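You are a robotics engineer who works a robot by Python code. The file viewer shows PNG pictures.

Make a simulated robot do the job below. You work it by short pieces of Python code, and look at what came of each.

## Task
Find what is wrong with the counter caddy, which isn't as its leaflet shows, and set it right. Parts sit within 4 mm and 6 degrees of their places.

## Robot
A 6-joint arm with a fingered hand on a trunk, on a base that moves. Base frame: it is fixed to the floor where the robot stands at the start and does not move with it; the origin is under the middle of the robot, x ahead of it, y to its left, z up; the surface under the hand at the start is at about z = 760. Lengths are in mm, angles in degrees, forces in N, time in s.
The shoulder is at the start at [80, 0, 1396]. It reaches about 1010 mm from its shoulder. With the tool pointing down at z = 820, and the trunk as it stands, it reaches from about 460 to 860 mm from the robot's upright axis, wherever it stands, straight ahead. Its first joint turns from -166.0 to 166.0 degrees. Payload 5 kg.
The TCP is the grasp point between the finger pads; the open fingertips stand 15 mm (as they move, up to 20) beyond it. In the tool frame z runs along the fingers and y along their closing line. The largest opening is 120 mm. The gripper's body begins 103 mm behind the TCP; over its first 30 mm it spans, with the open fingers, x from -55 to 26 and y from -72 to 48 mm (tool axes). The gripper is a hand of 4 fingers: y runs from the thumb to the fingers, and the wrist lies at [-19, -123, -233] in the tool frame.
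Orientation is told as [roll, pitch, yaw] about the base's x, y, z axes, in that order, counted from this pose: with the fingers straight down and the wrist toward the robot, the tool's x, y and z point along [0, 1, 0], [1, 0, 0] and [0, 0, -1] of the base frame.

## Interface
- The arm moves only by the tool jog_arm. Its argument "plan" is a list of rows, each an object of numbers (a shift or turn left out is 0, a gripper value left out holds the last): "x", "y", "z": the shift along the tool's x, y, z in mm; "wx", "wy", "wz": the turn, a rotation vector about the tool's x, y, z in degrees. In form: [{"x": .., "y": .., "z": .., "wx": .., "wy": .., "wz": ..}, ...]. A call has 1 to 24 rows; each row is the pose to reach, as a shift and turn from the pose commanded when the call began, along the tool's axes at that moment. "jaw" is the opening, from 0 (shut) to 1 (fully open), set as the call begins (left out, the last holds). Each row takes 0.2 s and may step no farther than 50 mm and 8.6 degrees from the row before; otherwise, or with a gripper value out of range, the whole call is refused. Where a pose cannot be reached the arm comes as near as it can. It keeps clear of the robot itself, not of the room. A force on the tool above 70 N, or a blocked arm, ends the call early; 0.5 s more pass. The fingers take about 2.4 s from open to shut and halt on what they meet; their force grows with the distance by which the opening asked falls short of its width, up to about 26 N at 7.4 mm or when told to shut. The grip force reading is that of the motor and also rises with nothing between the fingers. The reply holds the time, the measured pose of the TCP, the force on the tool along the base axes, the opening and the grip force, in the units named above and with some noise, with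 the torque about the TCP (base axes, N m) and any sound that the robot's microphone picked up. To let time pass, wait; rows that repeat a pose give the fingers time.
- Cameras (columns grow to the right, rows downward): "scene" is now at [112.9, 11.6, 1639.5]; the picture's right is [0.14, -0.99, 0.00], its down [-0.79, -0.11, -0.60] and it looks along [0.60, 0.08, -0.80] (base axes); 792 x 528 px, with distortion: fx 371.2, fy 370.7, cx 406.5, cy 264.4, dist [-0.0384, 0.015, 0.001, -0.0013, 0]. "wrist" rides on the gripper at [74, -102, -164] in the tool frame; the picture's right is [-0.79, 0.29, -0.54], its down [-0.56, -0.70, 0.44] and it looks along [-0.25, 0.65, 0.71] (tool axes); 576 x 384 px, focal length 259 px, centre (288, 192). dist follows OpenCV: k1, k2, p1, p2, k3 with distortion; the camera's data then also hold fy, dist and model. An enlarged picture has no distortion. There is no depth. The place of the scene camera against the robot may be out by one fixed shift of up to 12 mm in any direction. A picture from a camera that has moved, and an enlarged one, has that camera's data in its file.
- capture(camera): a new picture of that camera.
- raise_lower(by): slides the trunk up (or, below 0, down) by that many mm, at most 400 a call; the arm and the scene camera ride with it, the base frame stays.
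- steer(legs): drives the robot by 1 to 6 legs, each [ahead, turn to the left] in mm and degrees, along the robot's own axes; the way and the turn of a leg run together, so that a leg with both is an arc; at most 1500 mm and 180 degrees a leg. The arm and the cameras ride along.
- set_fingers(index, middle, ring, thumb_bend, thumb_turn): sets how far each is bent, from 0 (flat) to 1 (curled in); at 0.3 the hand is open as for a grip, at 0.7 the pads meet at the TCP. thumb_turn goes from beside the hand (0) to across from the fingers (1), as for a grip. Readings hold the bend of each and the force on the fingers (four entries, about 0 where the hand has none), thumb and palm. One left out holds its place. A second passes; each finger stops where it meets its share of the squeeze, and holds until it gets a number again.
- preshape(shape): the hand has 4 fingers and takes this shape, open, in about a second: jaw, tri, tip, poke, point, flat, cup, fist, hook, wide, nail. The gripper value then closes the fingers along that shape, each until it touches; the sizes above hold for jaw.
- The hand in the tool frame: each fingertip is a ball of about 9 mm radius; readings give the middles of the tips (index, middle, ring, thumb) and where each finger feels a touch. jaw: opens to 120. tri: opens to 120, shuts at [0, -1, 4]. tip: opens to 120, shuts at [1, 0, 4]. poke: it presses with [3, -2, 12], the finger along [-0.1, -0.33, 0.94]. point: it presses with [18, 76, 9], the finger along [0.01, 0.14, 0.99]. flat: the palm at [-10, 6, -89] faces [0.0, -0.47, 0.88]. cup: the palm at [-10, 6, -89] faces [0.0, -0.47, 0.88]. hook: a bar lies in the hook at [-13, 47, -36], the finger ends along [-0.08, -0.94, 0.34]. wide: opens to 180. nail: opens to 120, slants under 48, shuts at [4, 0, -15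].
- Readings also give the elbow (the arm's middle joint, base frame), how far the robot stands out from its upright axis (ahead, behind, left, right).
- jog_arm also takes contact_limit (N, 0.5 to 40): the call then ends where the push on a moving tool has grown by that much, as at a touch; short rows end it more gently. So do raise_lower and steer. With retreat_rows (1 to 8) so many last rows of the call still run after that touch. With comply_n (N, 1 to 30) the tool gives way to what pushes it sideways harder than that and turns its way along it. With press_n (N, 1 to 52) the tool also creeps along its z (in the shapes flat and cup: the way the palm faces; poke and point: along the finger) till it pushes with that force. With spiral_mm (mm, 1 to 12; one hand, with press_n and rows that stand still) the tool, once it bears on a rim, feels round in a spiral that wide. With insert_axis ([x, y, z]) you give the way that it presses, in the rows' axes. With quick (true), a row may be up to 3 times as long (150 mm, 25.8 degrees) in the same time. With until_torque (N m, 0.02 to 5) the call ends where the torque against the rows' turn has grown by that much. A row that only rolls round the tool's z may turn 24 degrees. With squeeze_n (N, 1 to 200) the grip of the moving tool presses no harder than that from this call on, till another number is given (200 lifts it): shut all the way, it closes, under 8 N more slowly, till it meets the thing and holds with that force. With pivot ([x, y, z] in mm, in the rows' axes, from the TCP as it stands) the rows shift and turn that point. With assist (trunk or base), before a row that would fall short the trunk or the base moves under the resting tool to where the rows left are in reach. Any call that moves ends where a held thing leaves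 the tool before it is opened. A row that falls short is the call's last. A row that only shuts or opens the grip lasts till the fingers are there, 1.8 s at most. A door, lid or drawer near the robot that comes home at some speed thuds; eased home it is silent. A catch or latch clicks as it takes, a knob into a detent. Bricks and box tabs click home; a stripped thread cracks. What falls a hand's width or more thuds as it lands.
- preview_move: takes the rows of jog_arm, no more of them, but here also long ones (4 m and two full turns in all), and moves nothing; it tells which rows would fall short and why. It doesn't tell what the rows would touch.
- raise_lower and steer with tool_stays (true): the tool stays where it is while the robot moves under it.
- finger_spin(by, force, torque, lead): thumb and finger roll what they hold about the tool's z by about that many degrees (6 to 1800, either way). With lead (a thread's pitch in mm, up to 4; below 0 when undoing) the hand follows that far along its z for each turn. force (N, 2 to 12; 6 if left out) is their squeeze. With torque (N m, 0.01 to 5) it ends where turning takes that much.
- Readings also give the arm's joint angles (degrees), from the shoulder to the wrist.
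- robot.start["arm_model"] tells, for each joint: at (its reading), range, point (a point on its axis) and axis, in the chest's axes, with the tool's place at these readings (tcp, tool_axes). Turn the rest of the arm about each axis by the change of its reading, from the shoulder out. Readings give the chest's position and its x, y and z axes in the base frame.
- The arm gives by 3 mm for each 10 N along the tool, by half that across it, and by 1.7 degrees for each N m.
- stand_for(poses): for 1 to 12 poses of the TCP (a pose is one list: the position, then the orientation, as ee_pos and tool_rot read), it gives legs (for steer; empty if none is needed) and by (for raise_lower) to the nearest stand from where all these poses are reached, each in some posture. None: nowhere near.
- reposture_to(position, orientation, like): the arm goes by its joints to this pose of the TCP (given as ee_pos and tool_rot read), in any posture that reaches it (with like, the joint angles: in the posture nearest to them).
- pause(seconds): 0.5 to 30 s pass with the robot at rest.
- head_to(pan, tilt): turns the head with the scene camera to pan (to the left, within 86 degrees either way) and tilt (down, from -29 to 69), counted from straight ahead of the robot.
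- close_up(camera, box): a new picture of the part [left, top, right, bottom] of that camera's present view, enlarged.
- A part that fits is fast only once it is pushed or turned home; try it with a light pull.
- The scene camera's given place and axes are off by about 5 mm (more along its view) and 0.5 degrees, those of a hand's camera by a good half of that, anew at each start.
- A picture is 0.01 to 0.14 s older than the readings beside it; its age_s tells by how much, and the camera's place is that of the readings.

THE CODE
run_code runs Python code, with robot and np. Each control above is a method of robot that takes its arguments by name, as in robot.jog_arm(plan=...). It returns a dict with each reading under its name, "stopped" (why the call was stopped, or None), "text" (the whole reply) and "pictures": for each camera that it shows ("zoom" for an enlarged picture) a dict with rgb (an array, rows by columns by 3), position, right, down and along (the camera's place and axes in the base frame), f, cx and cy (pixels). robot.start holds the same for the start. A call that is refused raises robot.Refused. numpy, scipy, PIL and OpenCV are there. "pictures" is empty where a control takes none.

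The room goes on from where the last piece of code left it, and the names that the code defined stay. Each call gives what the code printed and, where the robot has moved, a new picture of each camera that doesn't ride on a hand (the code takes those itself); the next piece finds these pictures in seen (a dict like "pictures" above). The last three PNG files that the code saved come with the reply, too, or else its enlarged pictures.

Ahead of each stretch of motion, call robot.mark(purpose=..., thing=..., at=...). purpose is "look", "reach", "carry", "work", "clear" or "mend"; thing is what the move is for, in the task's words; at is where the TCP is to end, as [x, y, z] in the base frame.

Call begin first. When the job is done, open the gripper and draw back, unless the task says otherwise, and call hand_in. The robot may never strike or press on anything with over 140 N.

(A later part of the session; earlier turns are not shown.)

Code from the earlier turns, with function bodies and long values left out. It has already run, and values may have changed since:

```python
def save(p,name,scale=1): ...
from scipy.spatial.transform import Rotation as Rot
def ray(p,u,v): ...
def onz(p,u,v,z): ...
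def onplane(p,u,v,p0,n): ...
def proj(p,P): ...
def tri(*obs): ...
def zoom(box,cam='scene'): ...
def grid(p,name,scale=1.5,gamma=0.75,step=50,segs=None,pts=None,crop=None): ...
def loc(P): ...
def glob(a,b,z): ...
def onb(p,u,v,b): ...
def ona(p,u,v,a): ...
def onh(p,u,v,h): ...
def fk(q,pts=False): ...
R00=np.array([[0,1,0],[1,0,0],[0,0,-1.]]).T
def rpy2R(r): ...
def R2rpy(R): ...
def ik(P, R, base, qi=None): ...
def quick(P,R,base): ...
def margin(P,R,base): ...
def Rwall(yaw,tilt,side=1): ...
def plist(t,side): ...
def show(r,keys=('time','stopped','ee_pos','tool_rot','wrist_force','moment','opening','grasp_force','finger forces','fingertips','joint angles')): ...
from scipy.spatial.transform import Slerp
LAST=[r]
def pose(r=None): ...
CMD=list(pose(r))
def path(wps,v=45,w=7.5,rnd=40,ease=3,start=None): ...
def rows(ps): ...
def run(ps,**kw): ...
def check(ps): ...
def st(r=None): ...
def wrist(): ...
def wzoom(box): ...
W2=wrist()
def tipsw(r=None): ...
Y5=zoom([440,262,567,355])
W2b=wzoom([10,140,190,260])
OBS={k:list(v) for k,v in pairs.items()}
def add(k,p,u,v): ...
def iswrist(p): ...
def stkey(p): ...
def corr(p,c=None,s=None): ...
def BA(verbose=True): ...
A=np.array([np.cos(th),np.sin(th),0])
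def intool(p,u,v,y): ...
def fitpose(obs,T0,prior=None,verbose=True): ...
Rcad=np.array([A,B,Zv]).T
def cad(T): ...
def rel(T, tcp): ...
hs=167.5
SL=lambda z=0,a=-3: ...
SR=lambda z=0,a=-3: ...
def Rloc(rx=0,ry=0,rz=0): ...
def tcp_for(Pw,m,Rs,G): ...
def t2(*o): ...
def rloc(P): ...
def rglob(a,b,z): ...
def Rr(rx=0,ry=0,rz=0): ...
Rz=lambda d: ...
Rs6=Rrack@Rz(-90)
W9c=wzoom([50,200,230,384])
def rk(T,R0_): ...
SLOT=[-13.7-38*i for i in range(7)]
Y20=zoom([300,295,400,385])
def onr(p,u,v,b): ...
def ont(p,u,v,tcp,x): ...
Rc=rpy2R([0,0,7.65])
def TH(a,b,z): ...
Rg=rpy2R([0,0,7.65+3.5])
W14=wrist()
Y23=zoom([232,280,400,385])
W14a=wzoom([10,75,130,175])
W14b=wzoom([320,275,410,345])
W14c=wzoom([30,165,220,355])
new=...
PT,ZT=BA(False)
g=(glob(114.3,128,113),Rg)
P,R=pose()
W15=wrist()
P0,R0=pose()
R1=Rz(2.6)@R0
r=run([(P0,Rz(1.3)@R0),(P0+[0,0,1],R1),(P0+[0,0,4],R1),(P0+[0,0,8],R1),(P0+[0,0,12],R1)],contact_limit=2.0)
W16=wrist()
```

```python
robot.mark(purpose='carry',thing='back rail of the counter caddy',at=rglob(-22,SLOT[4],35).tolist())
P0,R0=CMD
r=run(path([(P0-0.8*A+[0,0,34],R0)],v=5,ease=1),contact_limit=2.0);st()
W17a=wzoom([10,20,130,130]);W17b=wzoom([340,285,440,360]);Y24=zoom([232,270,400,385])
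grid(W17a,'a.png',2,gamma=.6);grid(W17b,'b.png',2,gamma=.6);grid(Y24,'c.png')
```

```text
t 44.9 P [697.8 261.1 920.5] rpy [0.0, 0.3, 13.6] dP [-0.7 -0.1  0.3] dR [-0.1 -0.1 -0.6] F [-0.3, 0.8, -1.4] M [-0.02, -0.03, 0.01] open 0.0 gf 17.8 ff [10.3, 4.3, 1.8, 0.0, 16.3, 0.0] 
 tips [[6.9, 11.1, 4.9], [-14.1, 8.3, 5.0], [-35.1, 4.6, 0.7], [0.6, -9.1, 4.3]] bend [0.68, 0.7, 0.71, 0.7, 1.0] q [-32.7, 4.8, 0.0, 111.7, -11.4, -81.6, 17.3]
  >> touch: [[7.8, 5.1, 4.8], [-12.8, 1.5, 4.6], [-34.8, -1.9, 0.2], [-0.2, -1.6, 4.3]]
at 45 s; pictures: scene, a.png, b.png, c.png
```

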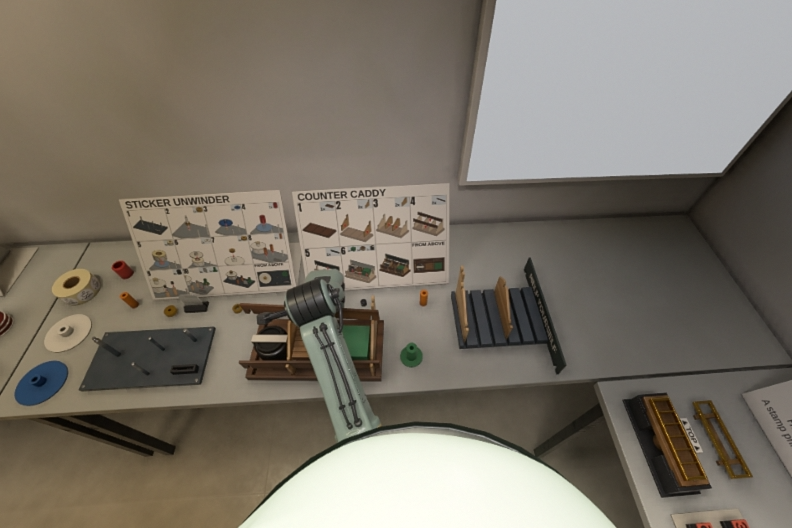

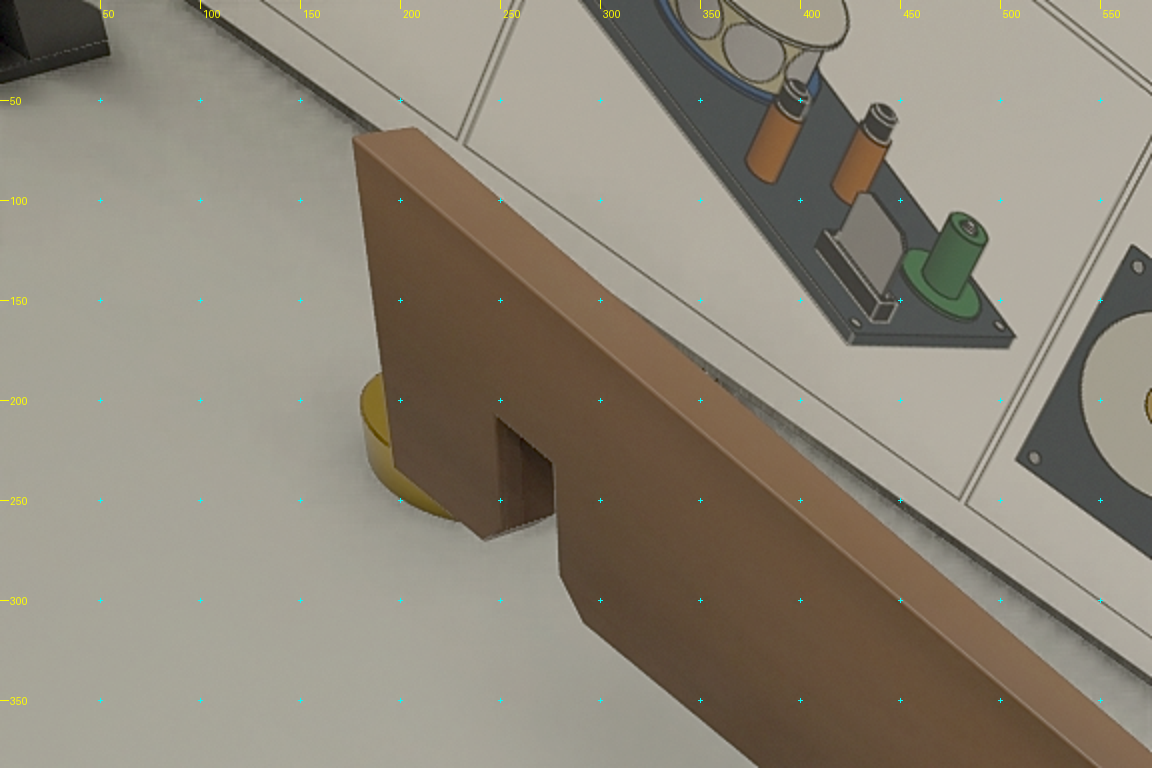

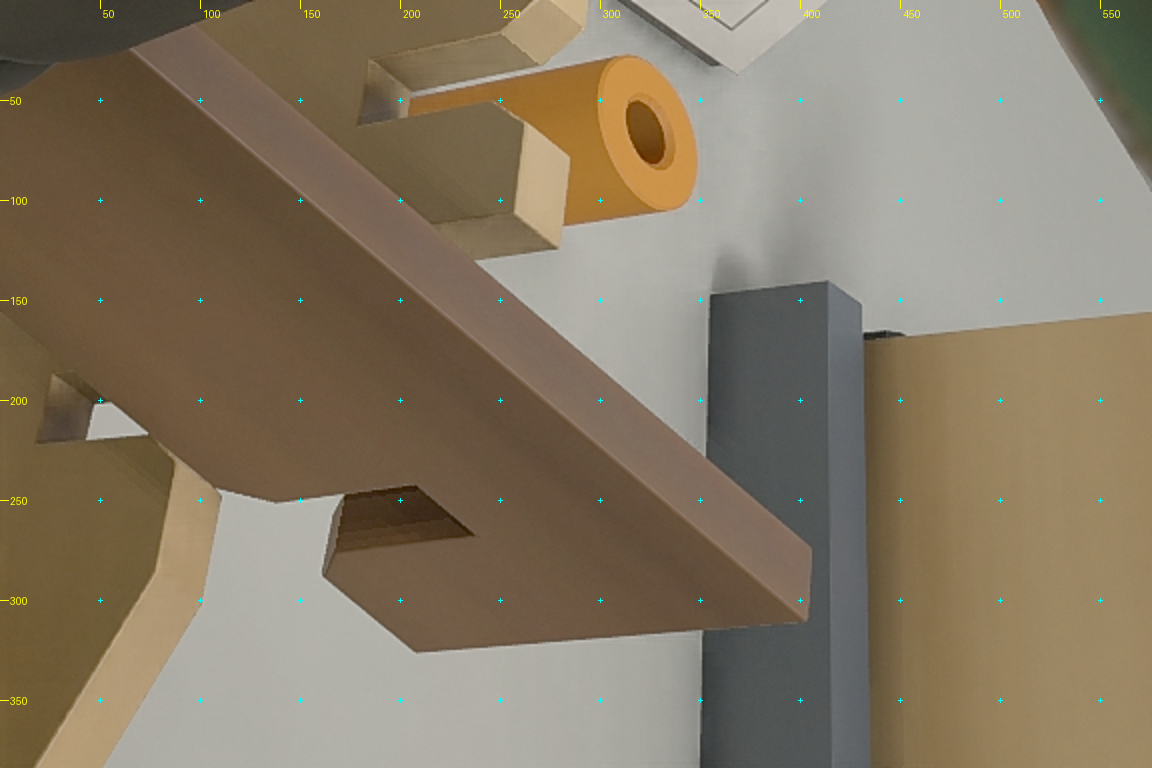

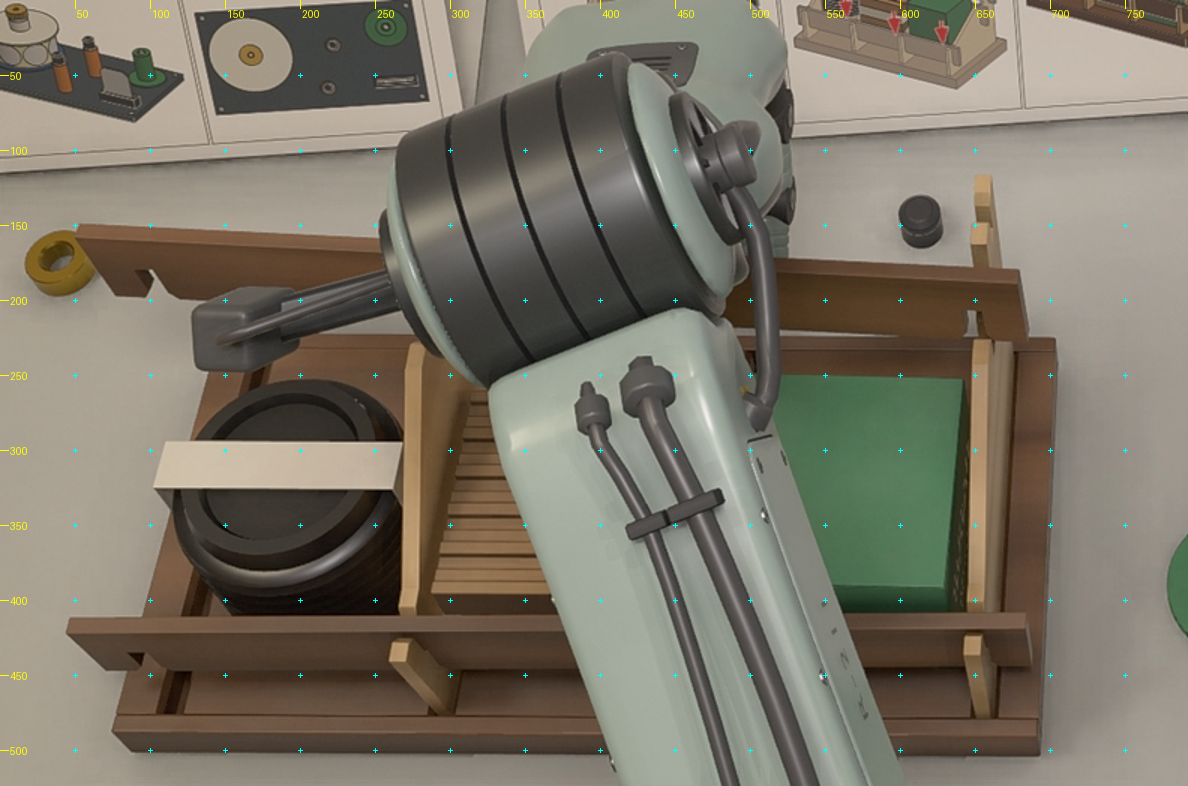

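```python
Hr=39.7
def gfit(ob,T0,w):
    T=fitpose(ob,T0);G=rel(T,w['tcp']);print('in hand',G[0],np.degrees(Rot.from_matrix(G[1]@R00).as_rotvec()));return T,G
ob=[(W17a,176,69.5,SL()),(W17a,207,63.5,SL(0,3)),(W17a,197,233,SL(Hr)),(W17a,249,208,(-3,hs-14,-20)),(W17b,404,311,SR()),(W17b,406,274,SR(0,3)),(W17b,208,326,SR(Hr)),(W17b,238,267.5,(-3,-hs+14,-20)),(Y24,49,159,SL()),(Y24,76,197,SL(Hr)),(Y24,680,189,SR()),(Y24,686,226,SR(Hr))]
T,GB=gfit(ob,(glob(114,169,170),Rcad),W17a);print(cad(T))
CMD[:]=pose();P0,R0=CMD
h4=tcp_for(rglob(19,SLOT[4],26+14),(0,0,-Hr),Rs6,GB);print(rloc(h4[0]),R2rpy(h4[1]))
sl=Slerp([0,1],Rot.from_matrix([R0,h4[1]]))
wp=[(P0-8*A+[0,0,62],sl(0.0).as_matrix()),([715,-20,990],sl(.65).as_matrix()),(h4[0]+[0,0,150],sl(1).as_matrix()),h4]
ps=path(wp,v=[25,45,45,35],rnd=[20,100,45]);check(ps)
# clearance of the rail's foot over the tall parts
def foot(ps,G,H): return np.array([[P+R@(G[0]+G[1]@np.array([0,s,-H])) for s in np.linspace(-hs,hs,35)] for P,R in ps])
F=foot(ps,GB,Hr)
for f in F[::2]: print(f[0],f[-1])
```

```text
res [0.2 0.2 0.2 0.4 0.2 0.  0.3 0.2 1.2 0.9 0.5 0.4]
in hand [40.5  8.1 -9.4] [ 1.1 -1.7  9.5]
(array([117.1, 169.8, 169.8]), array([-1.8,  1.3, -3.5]))
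[ -21.9 -164.5   69. ] [  1.6  -1.2 -68.6]
22 rows, min margin 15.8
[707.  134.  899.4] [682.9 468.  888.8]
[702.9 133.4 931.2] [678.8 467.4 920.6]
[686.5  93.3 958.4] [706.5 427.5 948.2]
[662.   23.6 959.9] [764.6 342.3 951. ]
[639.9 -38.6 961.3] [818.7 244.7 954. ]
[622.  -93.9 961.2] [865.6 136.  955.9]
[ 613.  -157.3  958.5] [898.8  17.4 955.2]
[ 609.  -220.8  953.6] [ 923.6 -105.8  952.3]
[ 608.8 -264.5  917.6] [ 936.6 -195.4  917.6]
[ 608.9 -265.5  850.4] [ 936.7 -196.4  850.4]
[ 608.9 -265.5  805.6] [ 936.7 -196.4  805.6]
at 45 s; pictures: none, as the robot has not moved
```

```python
r=run(ps);st()
W18=wrist();grid(W18,'a.png',2,gamma=.6)
W18a=wzoom([10,20,130,130]);W18b=wzoom([340,285,440,360]);Y25=zoom([470,270,590,395]);grid(Y25,'b.png')
```

```text
t 49.7 P [ 735.3 -239.1  826.1] rpy [1.3, -1.3, -68.7] dP [ 2.8 -0.8 -2.9] dR [-0.2  0.2 -0.1] F [0.2, 0.1, -1.2] M [-0.02, 0.04, -0.01] open 0.2 gf 17.4 ff [11.2, 4.0, 2.1, 0.1, 17.5, 0.0] 
 tips [[8.6, 10.4, 5.4], [-14.1, 8.3, 5.0], [-35.1, 4.6, 0.7], [0.6, -9.1, 4.3]] bend [0.69, 0.7, 0.71, 0.7, 1.0] q [17.4, 7.2, 0.0, 92.1, -29.3, -74.3, 53.6]
  >> touch: [[9.1, 4.7, 4.5], [-12.4, 1.7, 4.4], [-34.1, -3.1, 0.2], [-0.2, -2.2, 4.3]]
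at 50 s; pictures: scene, a.png, b.png
```

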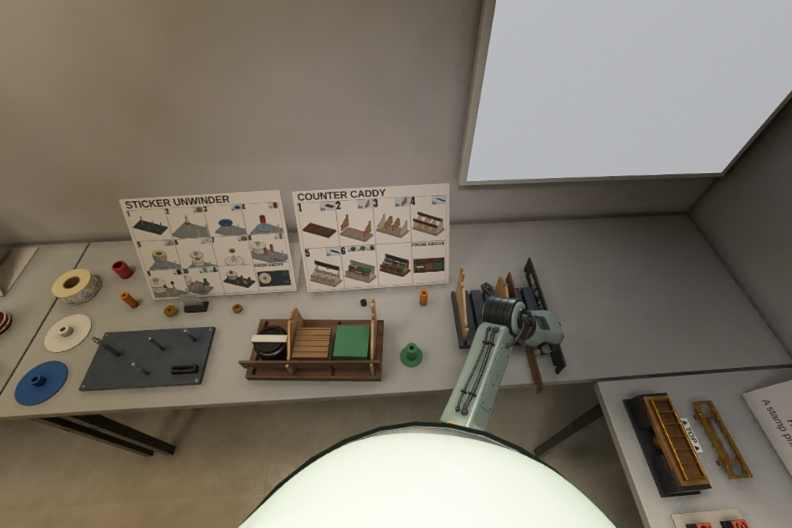

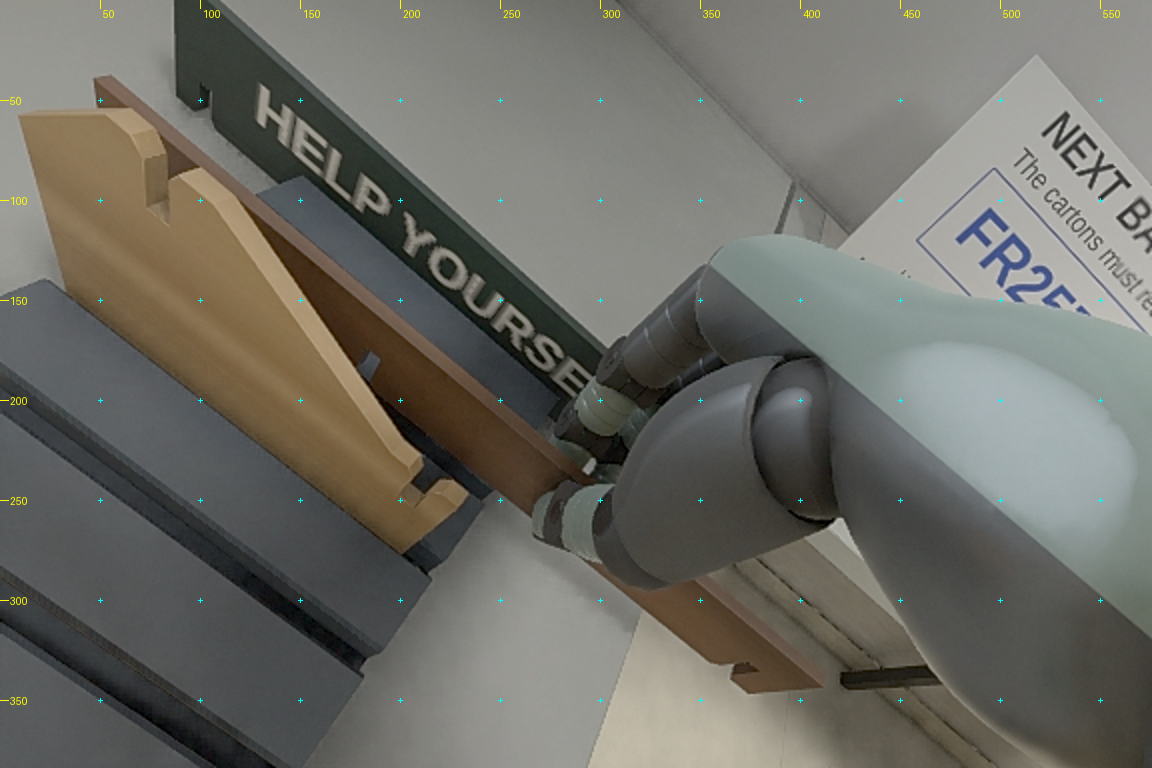

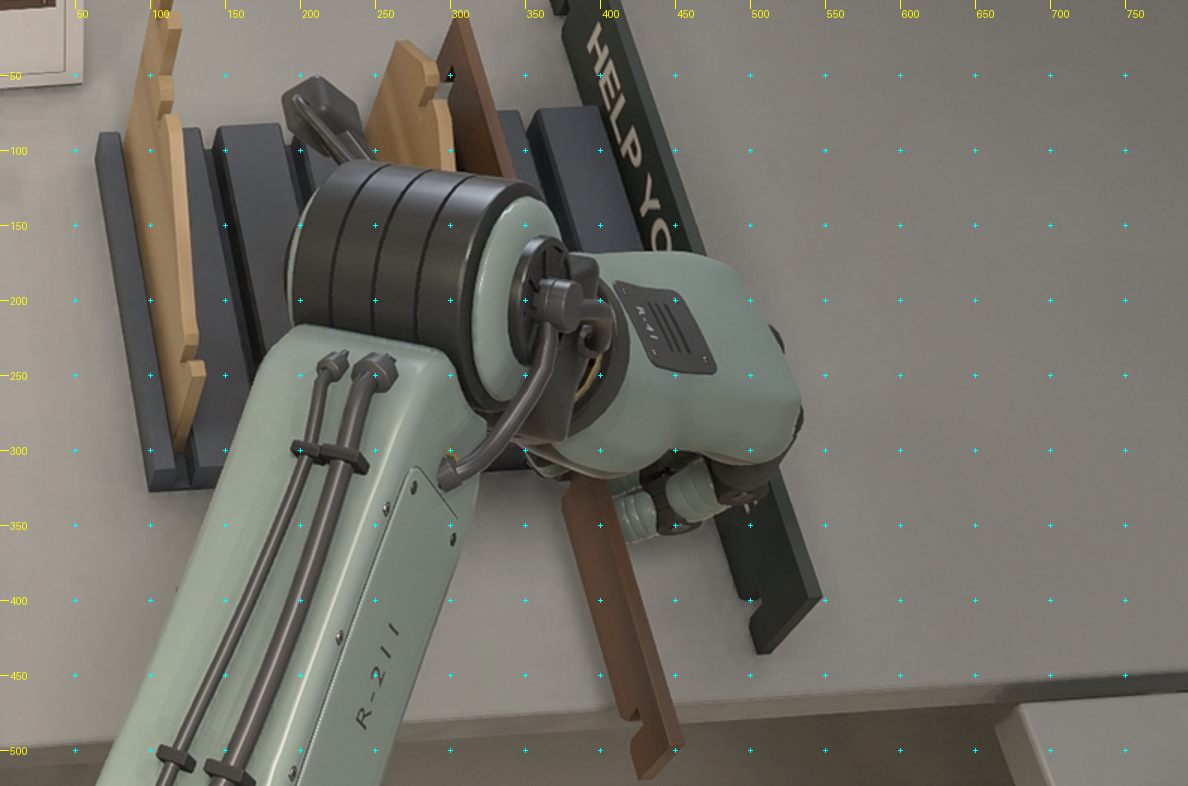

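```python
W18c=wzoom([0,40,150,170]);W18d=wzoom([150,200,270,345]);Y26=zoom([495,345,565,397])
grid(W18a,'a.png',2,gamma=.6);grid(W18b,'b.png',2,gamma=.6);grid(Y26,'c.png')
```

```text
at 50 s; pictures: a.png, b.png, c.png
```

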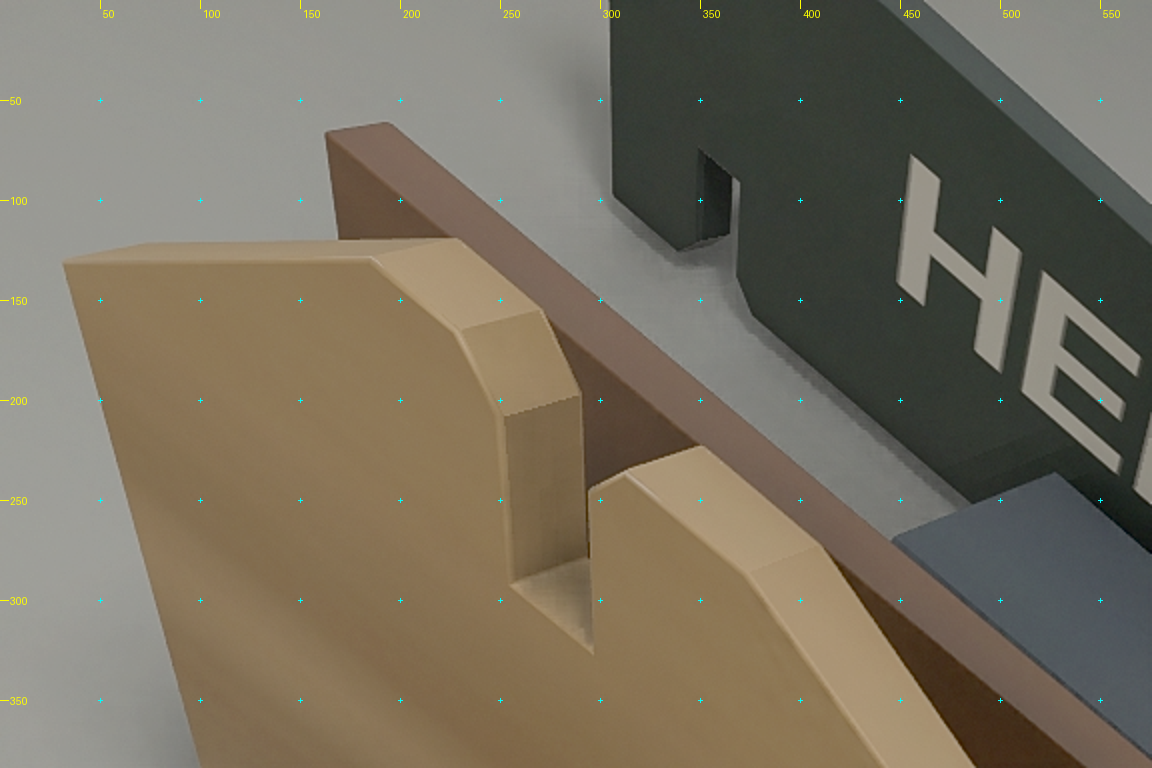

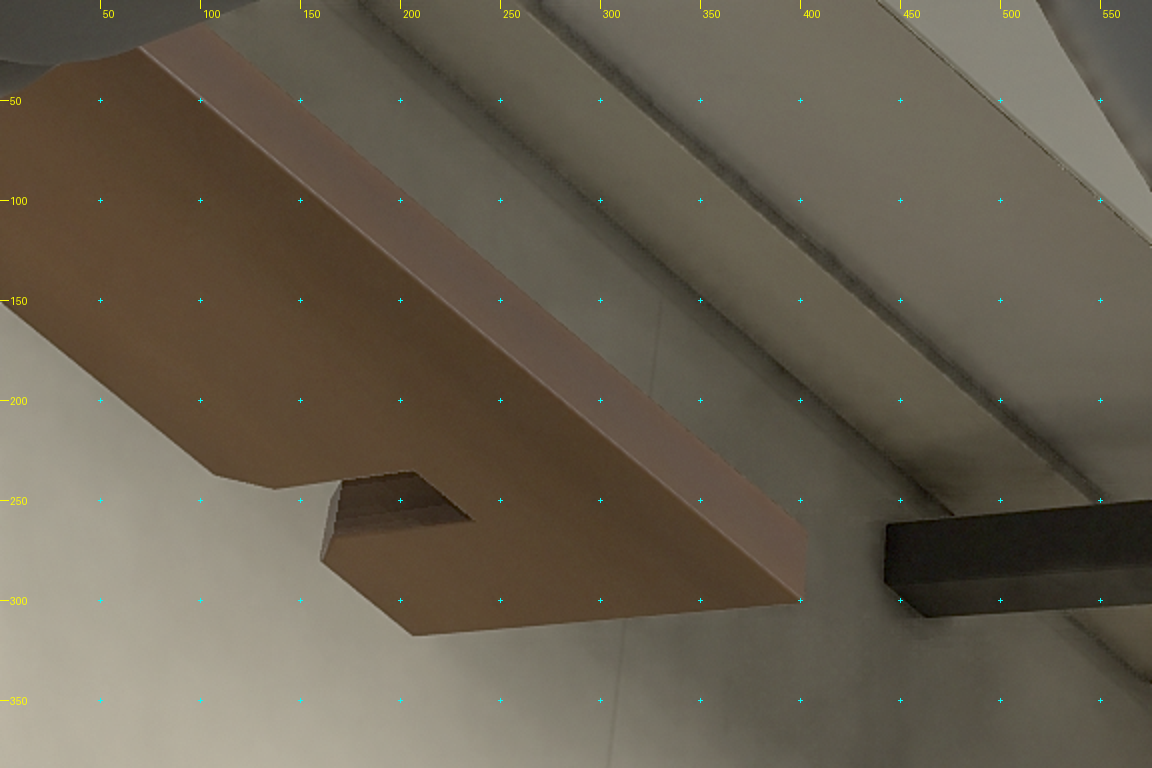

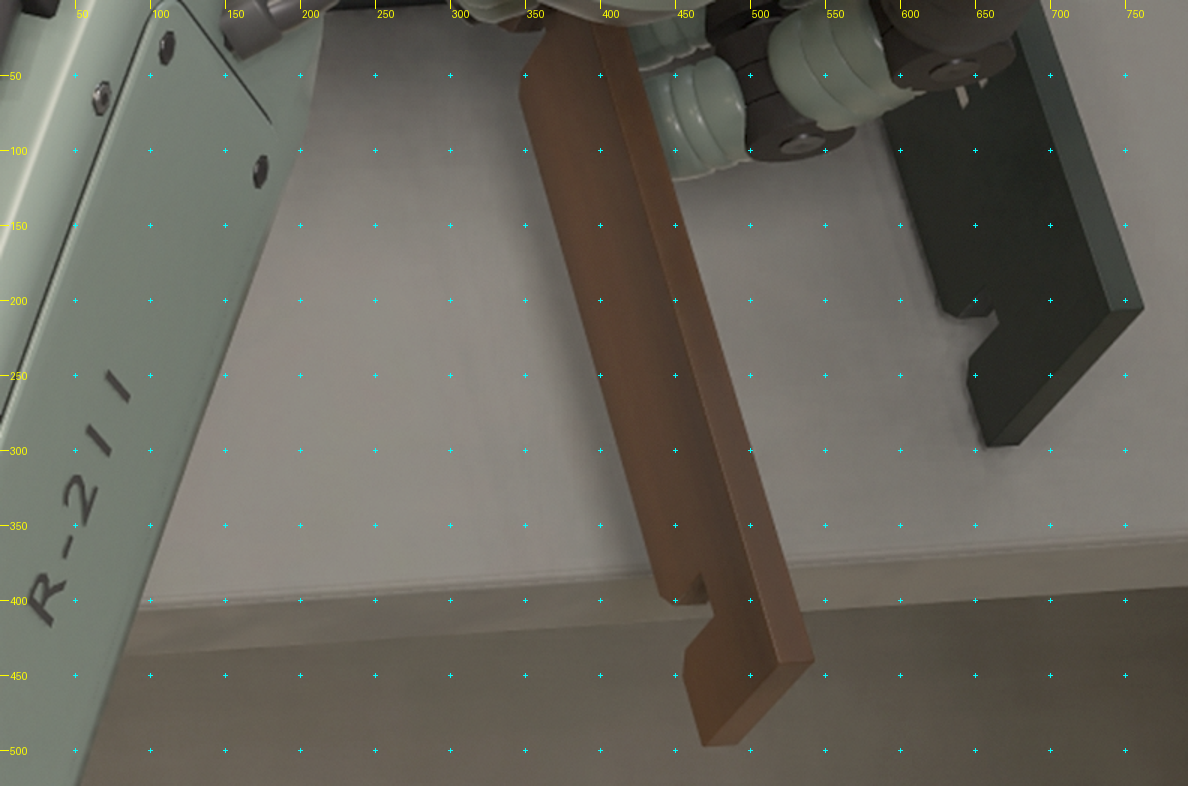

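```python
grid(W18c,'a.png',2,gamma=.6);grid(W18d,'b.png',2,gamma=.6)
Y27=zoom([232,295,390,385]);grid(Y27,'c.png')
```

```text
at 50 s; pictures: a.png, b.png, c.png
```

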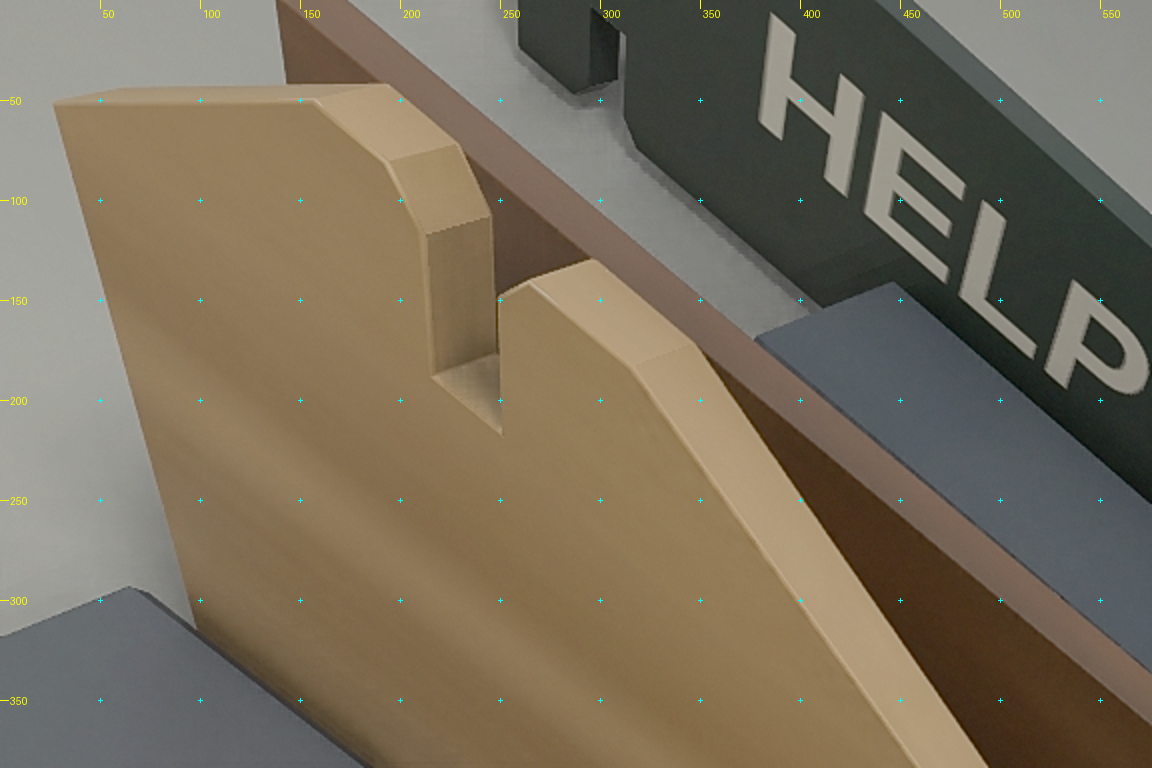

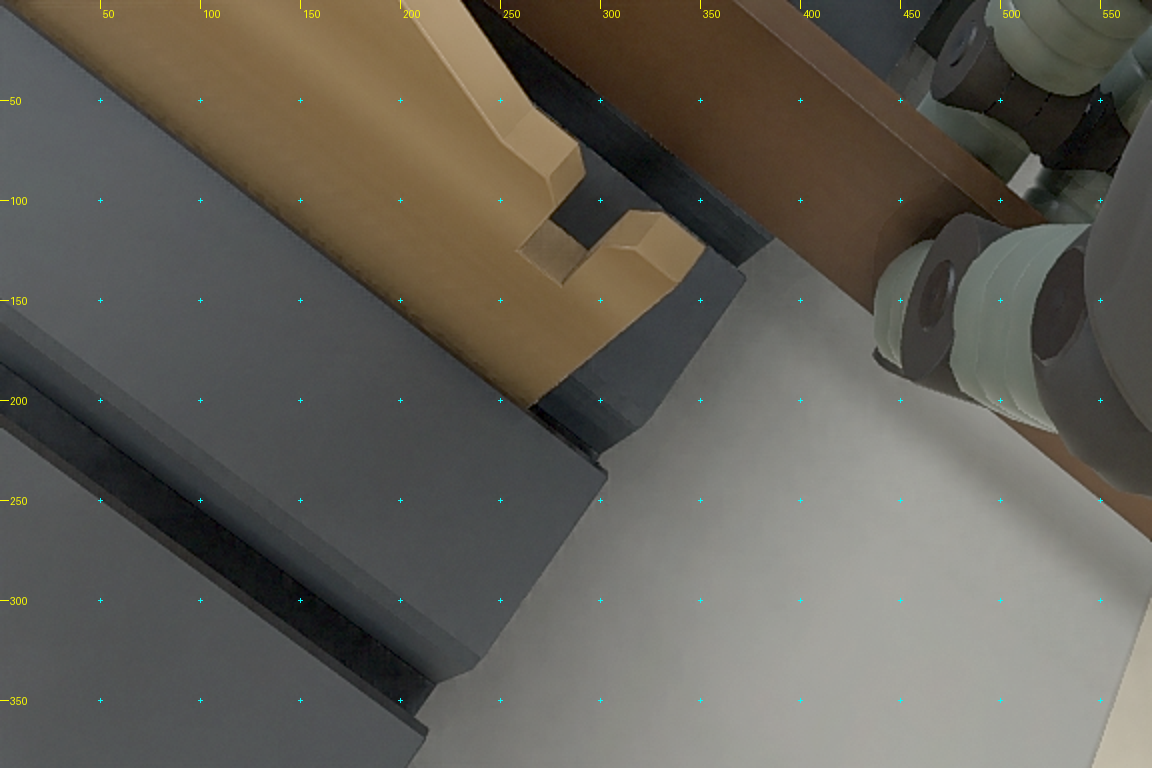

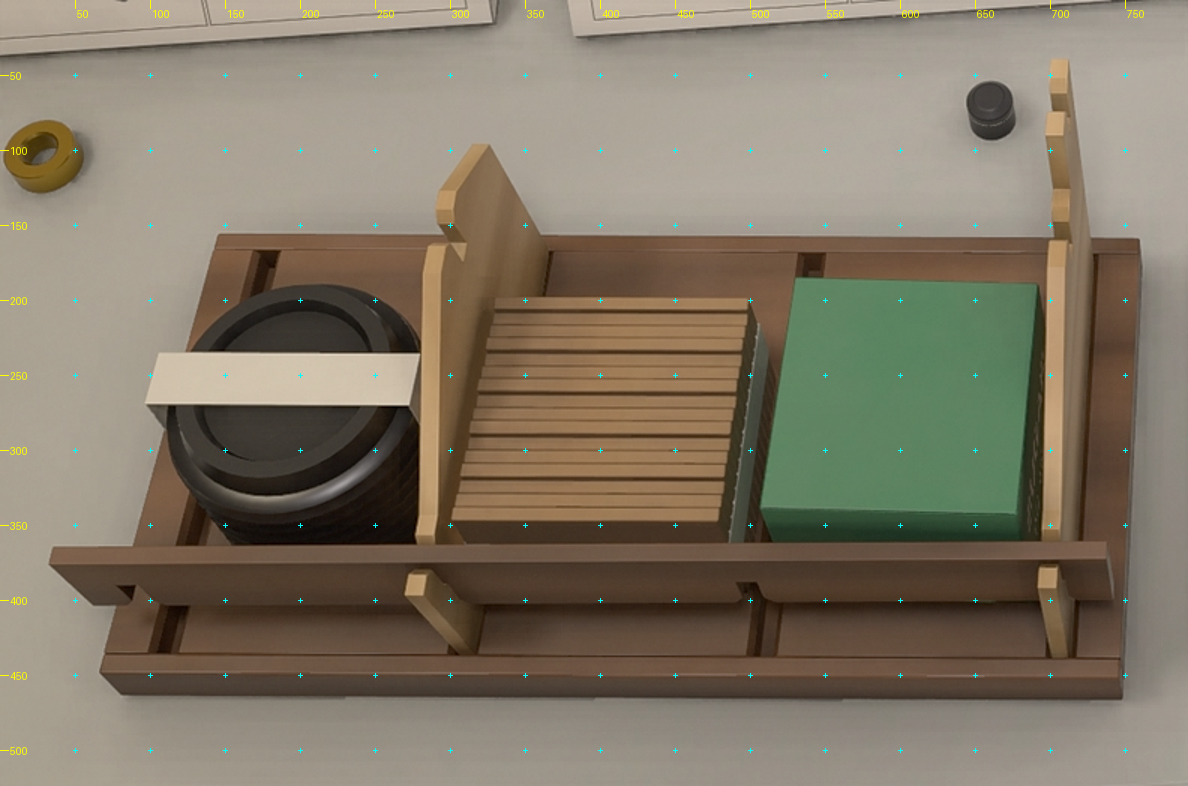

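```python
for x in [('r4 front left',W18d,372,139),('r4 front left',Y5,487,446),('r3 front right',W18d,325,206),('r3 front right',Y5,431,450),('r3 front left',W18d,303,239),('r3 front left',Y5,408,451),('r2 front right',W18d,241,328),('r2 front right',Y5,351,455),('r2 front left',W18d,214,367),('r2 front left',Y5,329,456),('r3 back left',W18c,65,293),('r3 back left',Y5,335,151),('r6 back left',W18c,446,141),
 ('dv rear L',W18a,31.5,131),('dv rear L',Y5,369,82),('dv rear L',W9c,76,343),('dv front L',W18d,338,142),('dv front L',Y5,433,368),('BLtop',W2b,222,238),('BLtop',Y27,146,155),('BRtop',Y27,759,160),('FLtop',Y27,66,447),('FRtop',Y27,747,449)]: add(*x)
PT,ZT=BA(False)
for k in PT:
    if k[0]=='r' and k[:3]!='rim' or k[:2]=='dv': print(k,rloc(PT[k]))
ob=[(W18a,162,66,SL()),(W18a,194,61,SL(0,3)),(W18b,401,301,SR()),(W18b,403,265,SR(0,3)),(W18b,206.5,317.5,SR(Hr)),(W18b,237,260,(-3,-hs+14,-20)),(Y26,519,441,SR()),(Y26,543,440,SR(0,3)),(Y26,468,497,SR(Hr)),(Y25,302,11,SL())]
T,GB=gfit(ob[:-1],(rglob(19,SLOT[4],80),Rs6),W18a);print(rk(T,Rs6))
for m in ((0,150,-Hr),(0,-19,-Hr)): print(rloc(T[0]+T[1]@np.array(m)))
```

```text
scene [-1.64, -5.5, -3.46, 0.01, 0.27, -0.22] 
wrist [-0.71, -0.44, 1.99, 0.12, 0.25, 0.09] table 762.5 cost 53.8 known res [0.8 0.3 1.5 2.6 1.2]
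rack FLbot [-0.3  0.2  2.3]
rack FRbot [   0.1 -255.1    2.5]
rack FRtop [   0.4 -255.1   25.4]
rwall top [163.3 -15.4 155.9]
rwall front [ 14.  -15.8  81.9]
rack BLtop [167.7   0.5  26.4]
rack BLbot [168.3   0.3   2.5]
rack BRtop [ 168.6 -254.5   26.7]
rack FLtop [-0.5  0.9 25.6]
r5 front right [   0.5 -208.6   24.9]
r5 front left [   0.5 -198.    24.8]
r6 back left [ 169.7 -236.4   24.9]
r5 back right [ 169.7 -208.8   25.4]
r5 back left [ 169.8 -198.7   24.4]
r4 back right [ 169.9 -170.8   25.1]
r4 front left [   1.  -160.5   23.4]
r3 front right [   1.  -133.9   22.9]
r3 front left [   0.9 -122.4   23.4]
r2 front right [  0.8 -95.4  22.9]
r2 front left [  0.8 -85.   23.1]
r3 back left [ 169.  -122.    26.2]
dv rear L [ 164.6 -124.7   94.9]
dv front L [  15.8 -124.9   78.5]
res [0.2 0.2 0.1 0.3 0.1 0.1 0.7 0.4 0.5]
in hand [ 41.9   5.9 -10.4] [ 1.6 -1.5  9.1]
(array([  22.6, -164.7,   77.6]), array([0.4, 0.1, 0.3]))
[ 172.5 -163.7   37.6]
[   3.5 -164.6   37.9]
at 50 s; pictures: none, as the robot has not moved
```

```python
CMD[:]=pose()
a1=tcp_for(rglob(21,SLOT[4],32),(0,0,-Hr),Rs6,GB);a2=tcp_for(rglob(21,SLOT[4],2),(0,0,-Hr),Rs6,GB)
r=run(path([a1,a2],v=[4,5],w=1.5,rnd=2,ease=1),contact_limit=2.5);st()
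P,R=pose();print('foot',rloc(P+R@(GB[0]+GB[1]@np.array([0,0,-Hr]))))
W19=wrist();grid(W19,'a.png',2,gamma=.6)
```

```text
t 51.9 P [ 733.9 -239.2  792.2] rpy [1.8, -1.8, -68.8] dP [-0.  1.  2.] dR [ 0.1 -0.5  0.2] F [-0.8, -0.4, 0.1] M [0.0, 0.01, 0.0] open 0.2 gf 18.1 ff [11.5, 3.9, 2.1, 0.0, 17.6, 0.0] 
 tips [[7.6, 11.1, 3.3], [-14.1, 8.3, 5.0], [-35.1, 4.6, 0.7], [0.6, -9.1, 4.3]] bend [0.69, 0.7, 0.71, 0.7, 1.0] q [17.5, 6.7, 0.0, 86.7, -30.6, -68.6, 56.9]
  >> touch: [[9.2, 5.5, 4.4], [-13.1, 2.5, 5.1], [-34.4, -2.2, 0.0], [0.0, -2.4, 3.9]]
foot [  21.4 -164.6    4.4]
at 52 s; pictures: scene, a.png
```

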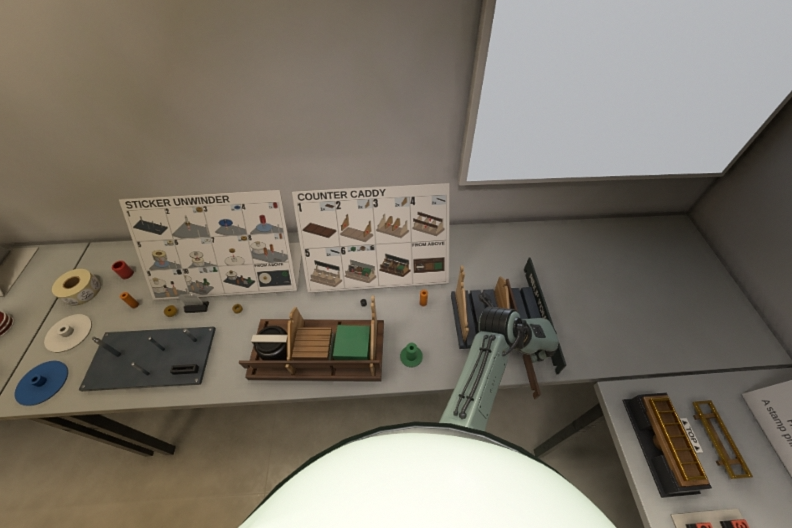

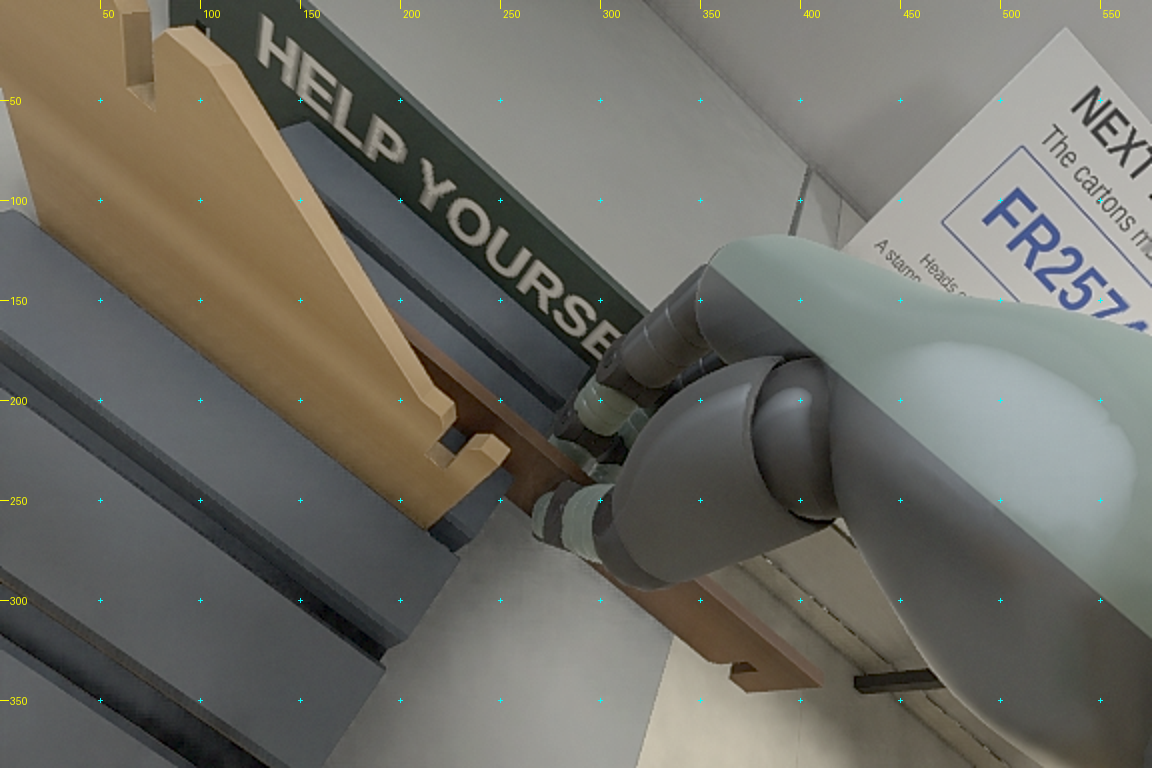

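```python
CMD[:]=pose()
robot.mark(purpose='clear',thing='back rail of the counter caddy',at=(CMD[0]+[0,0,80]).tolist())
r=run([tuple(CMD)],jaw=0.2);st()
P0,R0=CMD;thumb=np.array(LAST[0]['fingertips'][3])
hv=TH(105,219,150)
ps=path([(P0+[-8,0,120],R0),([700,20,985],rpy2R([0,0,-20])),(glob(125,170,205),Rc),hv],v=[30,45,45,30],rnd=[55,100,35]);check(ps)
robot.mark(purpose='mend',thing='tipped divider of the counter caddy',at=hv[0].tolist())
r=run(ps);st()
W20=wrist();grid(W20,'a.png',2,gamma=.6)
Y28=zoom([232,280,400,385]);grid(Y28,'b.png')
```

```text
t 53.5 P [ 733.8 -239.7  792.1] rpy [1.8, -1.8, -68.8] dP [-0.1 -0.5 -0.1] dR [0. 0. 0.] F [0.3, 0.3, 0.7] M [-0.01, 0.01, -0.03] open 22.7 gf 0.0 ff [0.0, 0.1, 0.1, 0.0, 0.1, 0.0] 
 tips [[6.7, 20.7, 4.5], [-14.3, 21.0, 4.6], [-35.3, 21.0, 0.1], [0.6, -21.5, 3.9]] bend [0.62, 0.62, 0.62, 0.63, 1.0] q [17.5, 6.7, 0.0, 86.6, -30.6, -68.4, 56.9]
22 rows, min margin 18.9
t 58.4 P [699.9 351.1 913.3] rpy [0.3, 0.3, 7.6] dP [ 0.8 -0.7 -0.6] dR [ 0.3  0.3 -0.1] F [-0.8, -0.5, -0.6] M [0.04, -0.01, 0.02] open 22.7 gf 0.0 ff [0.0, 0.0, 0.1, 0.0, 0.0, 0.0] 
 tips [[8.1, 20.8, 4.3], [-14.3, 21.0, 4.6], [-35.3, 21.0, 0.1], [0.6, -21.5, 3.9]] bend [0.62, 0.62, 0.62, 0.63, 1.0] q [-43.7, 12.6, 0.0, 100.4, -20.7, -82.3, 33.4]
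at 58 s; pictures: scene, a.png, b.png
```

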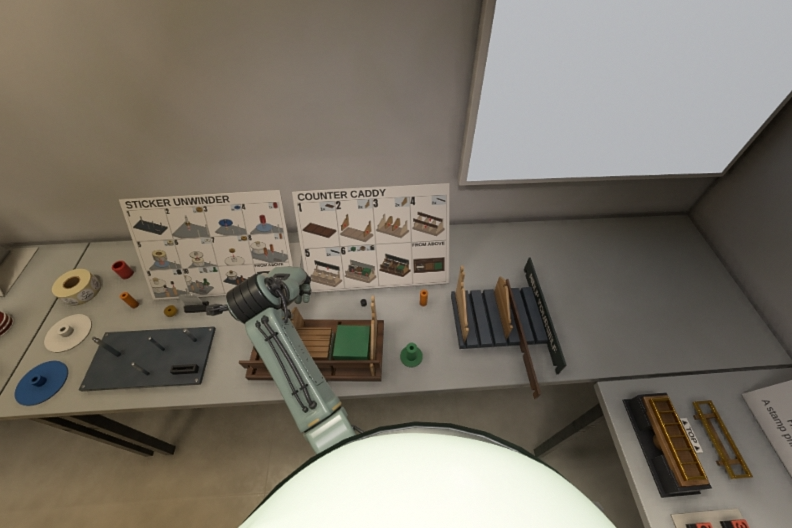

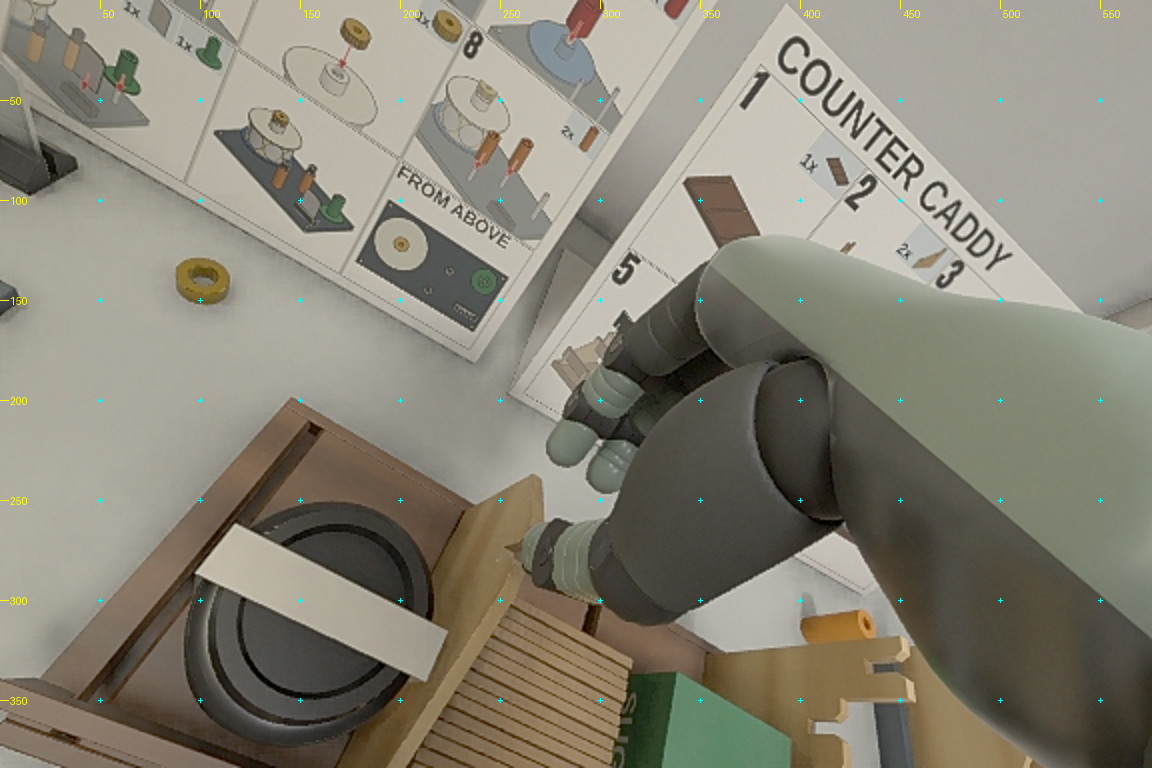

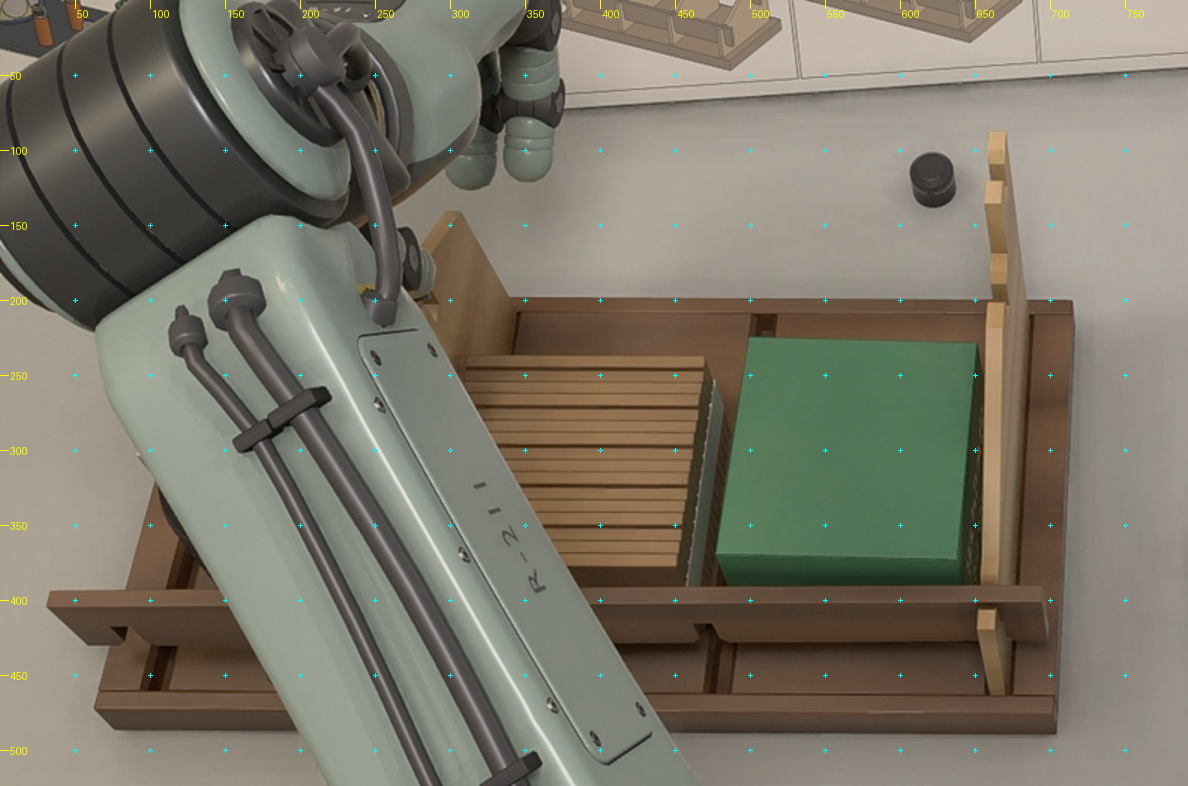

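```python
W20a=wzoom([215,225,305,320]);W20b=wzoom([110,190,200,260]);W20c=wzoom([0,310,110,384])
grid(W20a,'a.png',2,gamma=.6);grid(W20b,'b.png',2,gamma=.6);grid(W20c,'c.png',2,gamma=.6)
for u,v in [(31.5,131),(186,129),(229,165),(251,208),(255,292),(297,327),(294,245),(313,236),(374,286)]: print(u,v,onr(W18a,u,v,-124.7))
for u,v in [(251,69),(274,89),(277,105),(258,125),(281,142),(305,123),(319,125),(338,142),(264,204)]: print(u,v,onr(W18d,u,v,-124.7))
print(onr(W18c,98,314,-124.7))
```

```text
31.5 131 [ 164.7 -124.7   94.8]
186 129 [ 135.9 -124.7  119.7]
229 165 [ 129.5 -124.7  119.7]
251 208 [ 126.4 -124.7  115.4]
255 292 [ 126.9 -124.7   99.5]
297 327 [ 119.7 -124.7   99.3]
294 245 [ 119.7 -124.7  115.1]
313 236 [ 116.7 -124.7  119.6]
374 286 [ 107.2 -124.7  119.7]
251 69 [  41.7 -124.7   79.9]
274 89 [  34.8 -124.7   79.3]
277 105 [  31.9 -124.7   74.1]
258 125 [  32.2 -124.7   59.2]
281 142 [  25.1 -124.7   59.8]
305 123 [  24.3 -124.7   75.8]
319 125 [  21.7 -124.7   79.4]
338 142 [  15.8 -124.7   78.7]
264 204 [  15.7 -124.7   19.9]
[ 164.7 -124.7   20.8]
at 58 s; pictures: a.png, b.png, c.png
```

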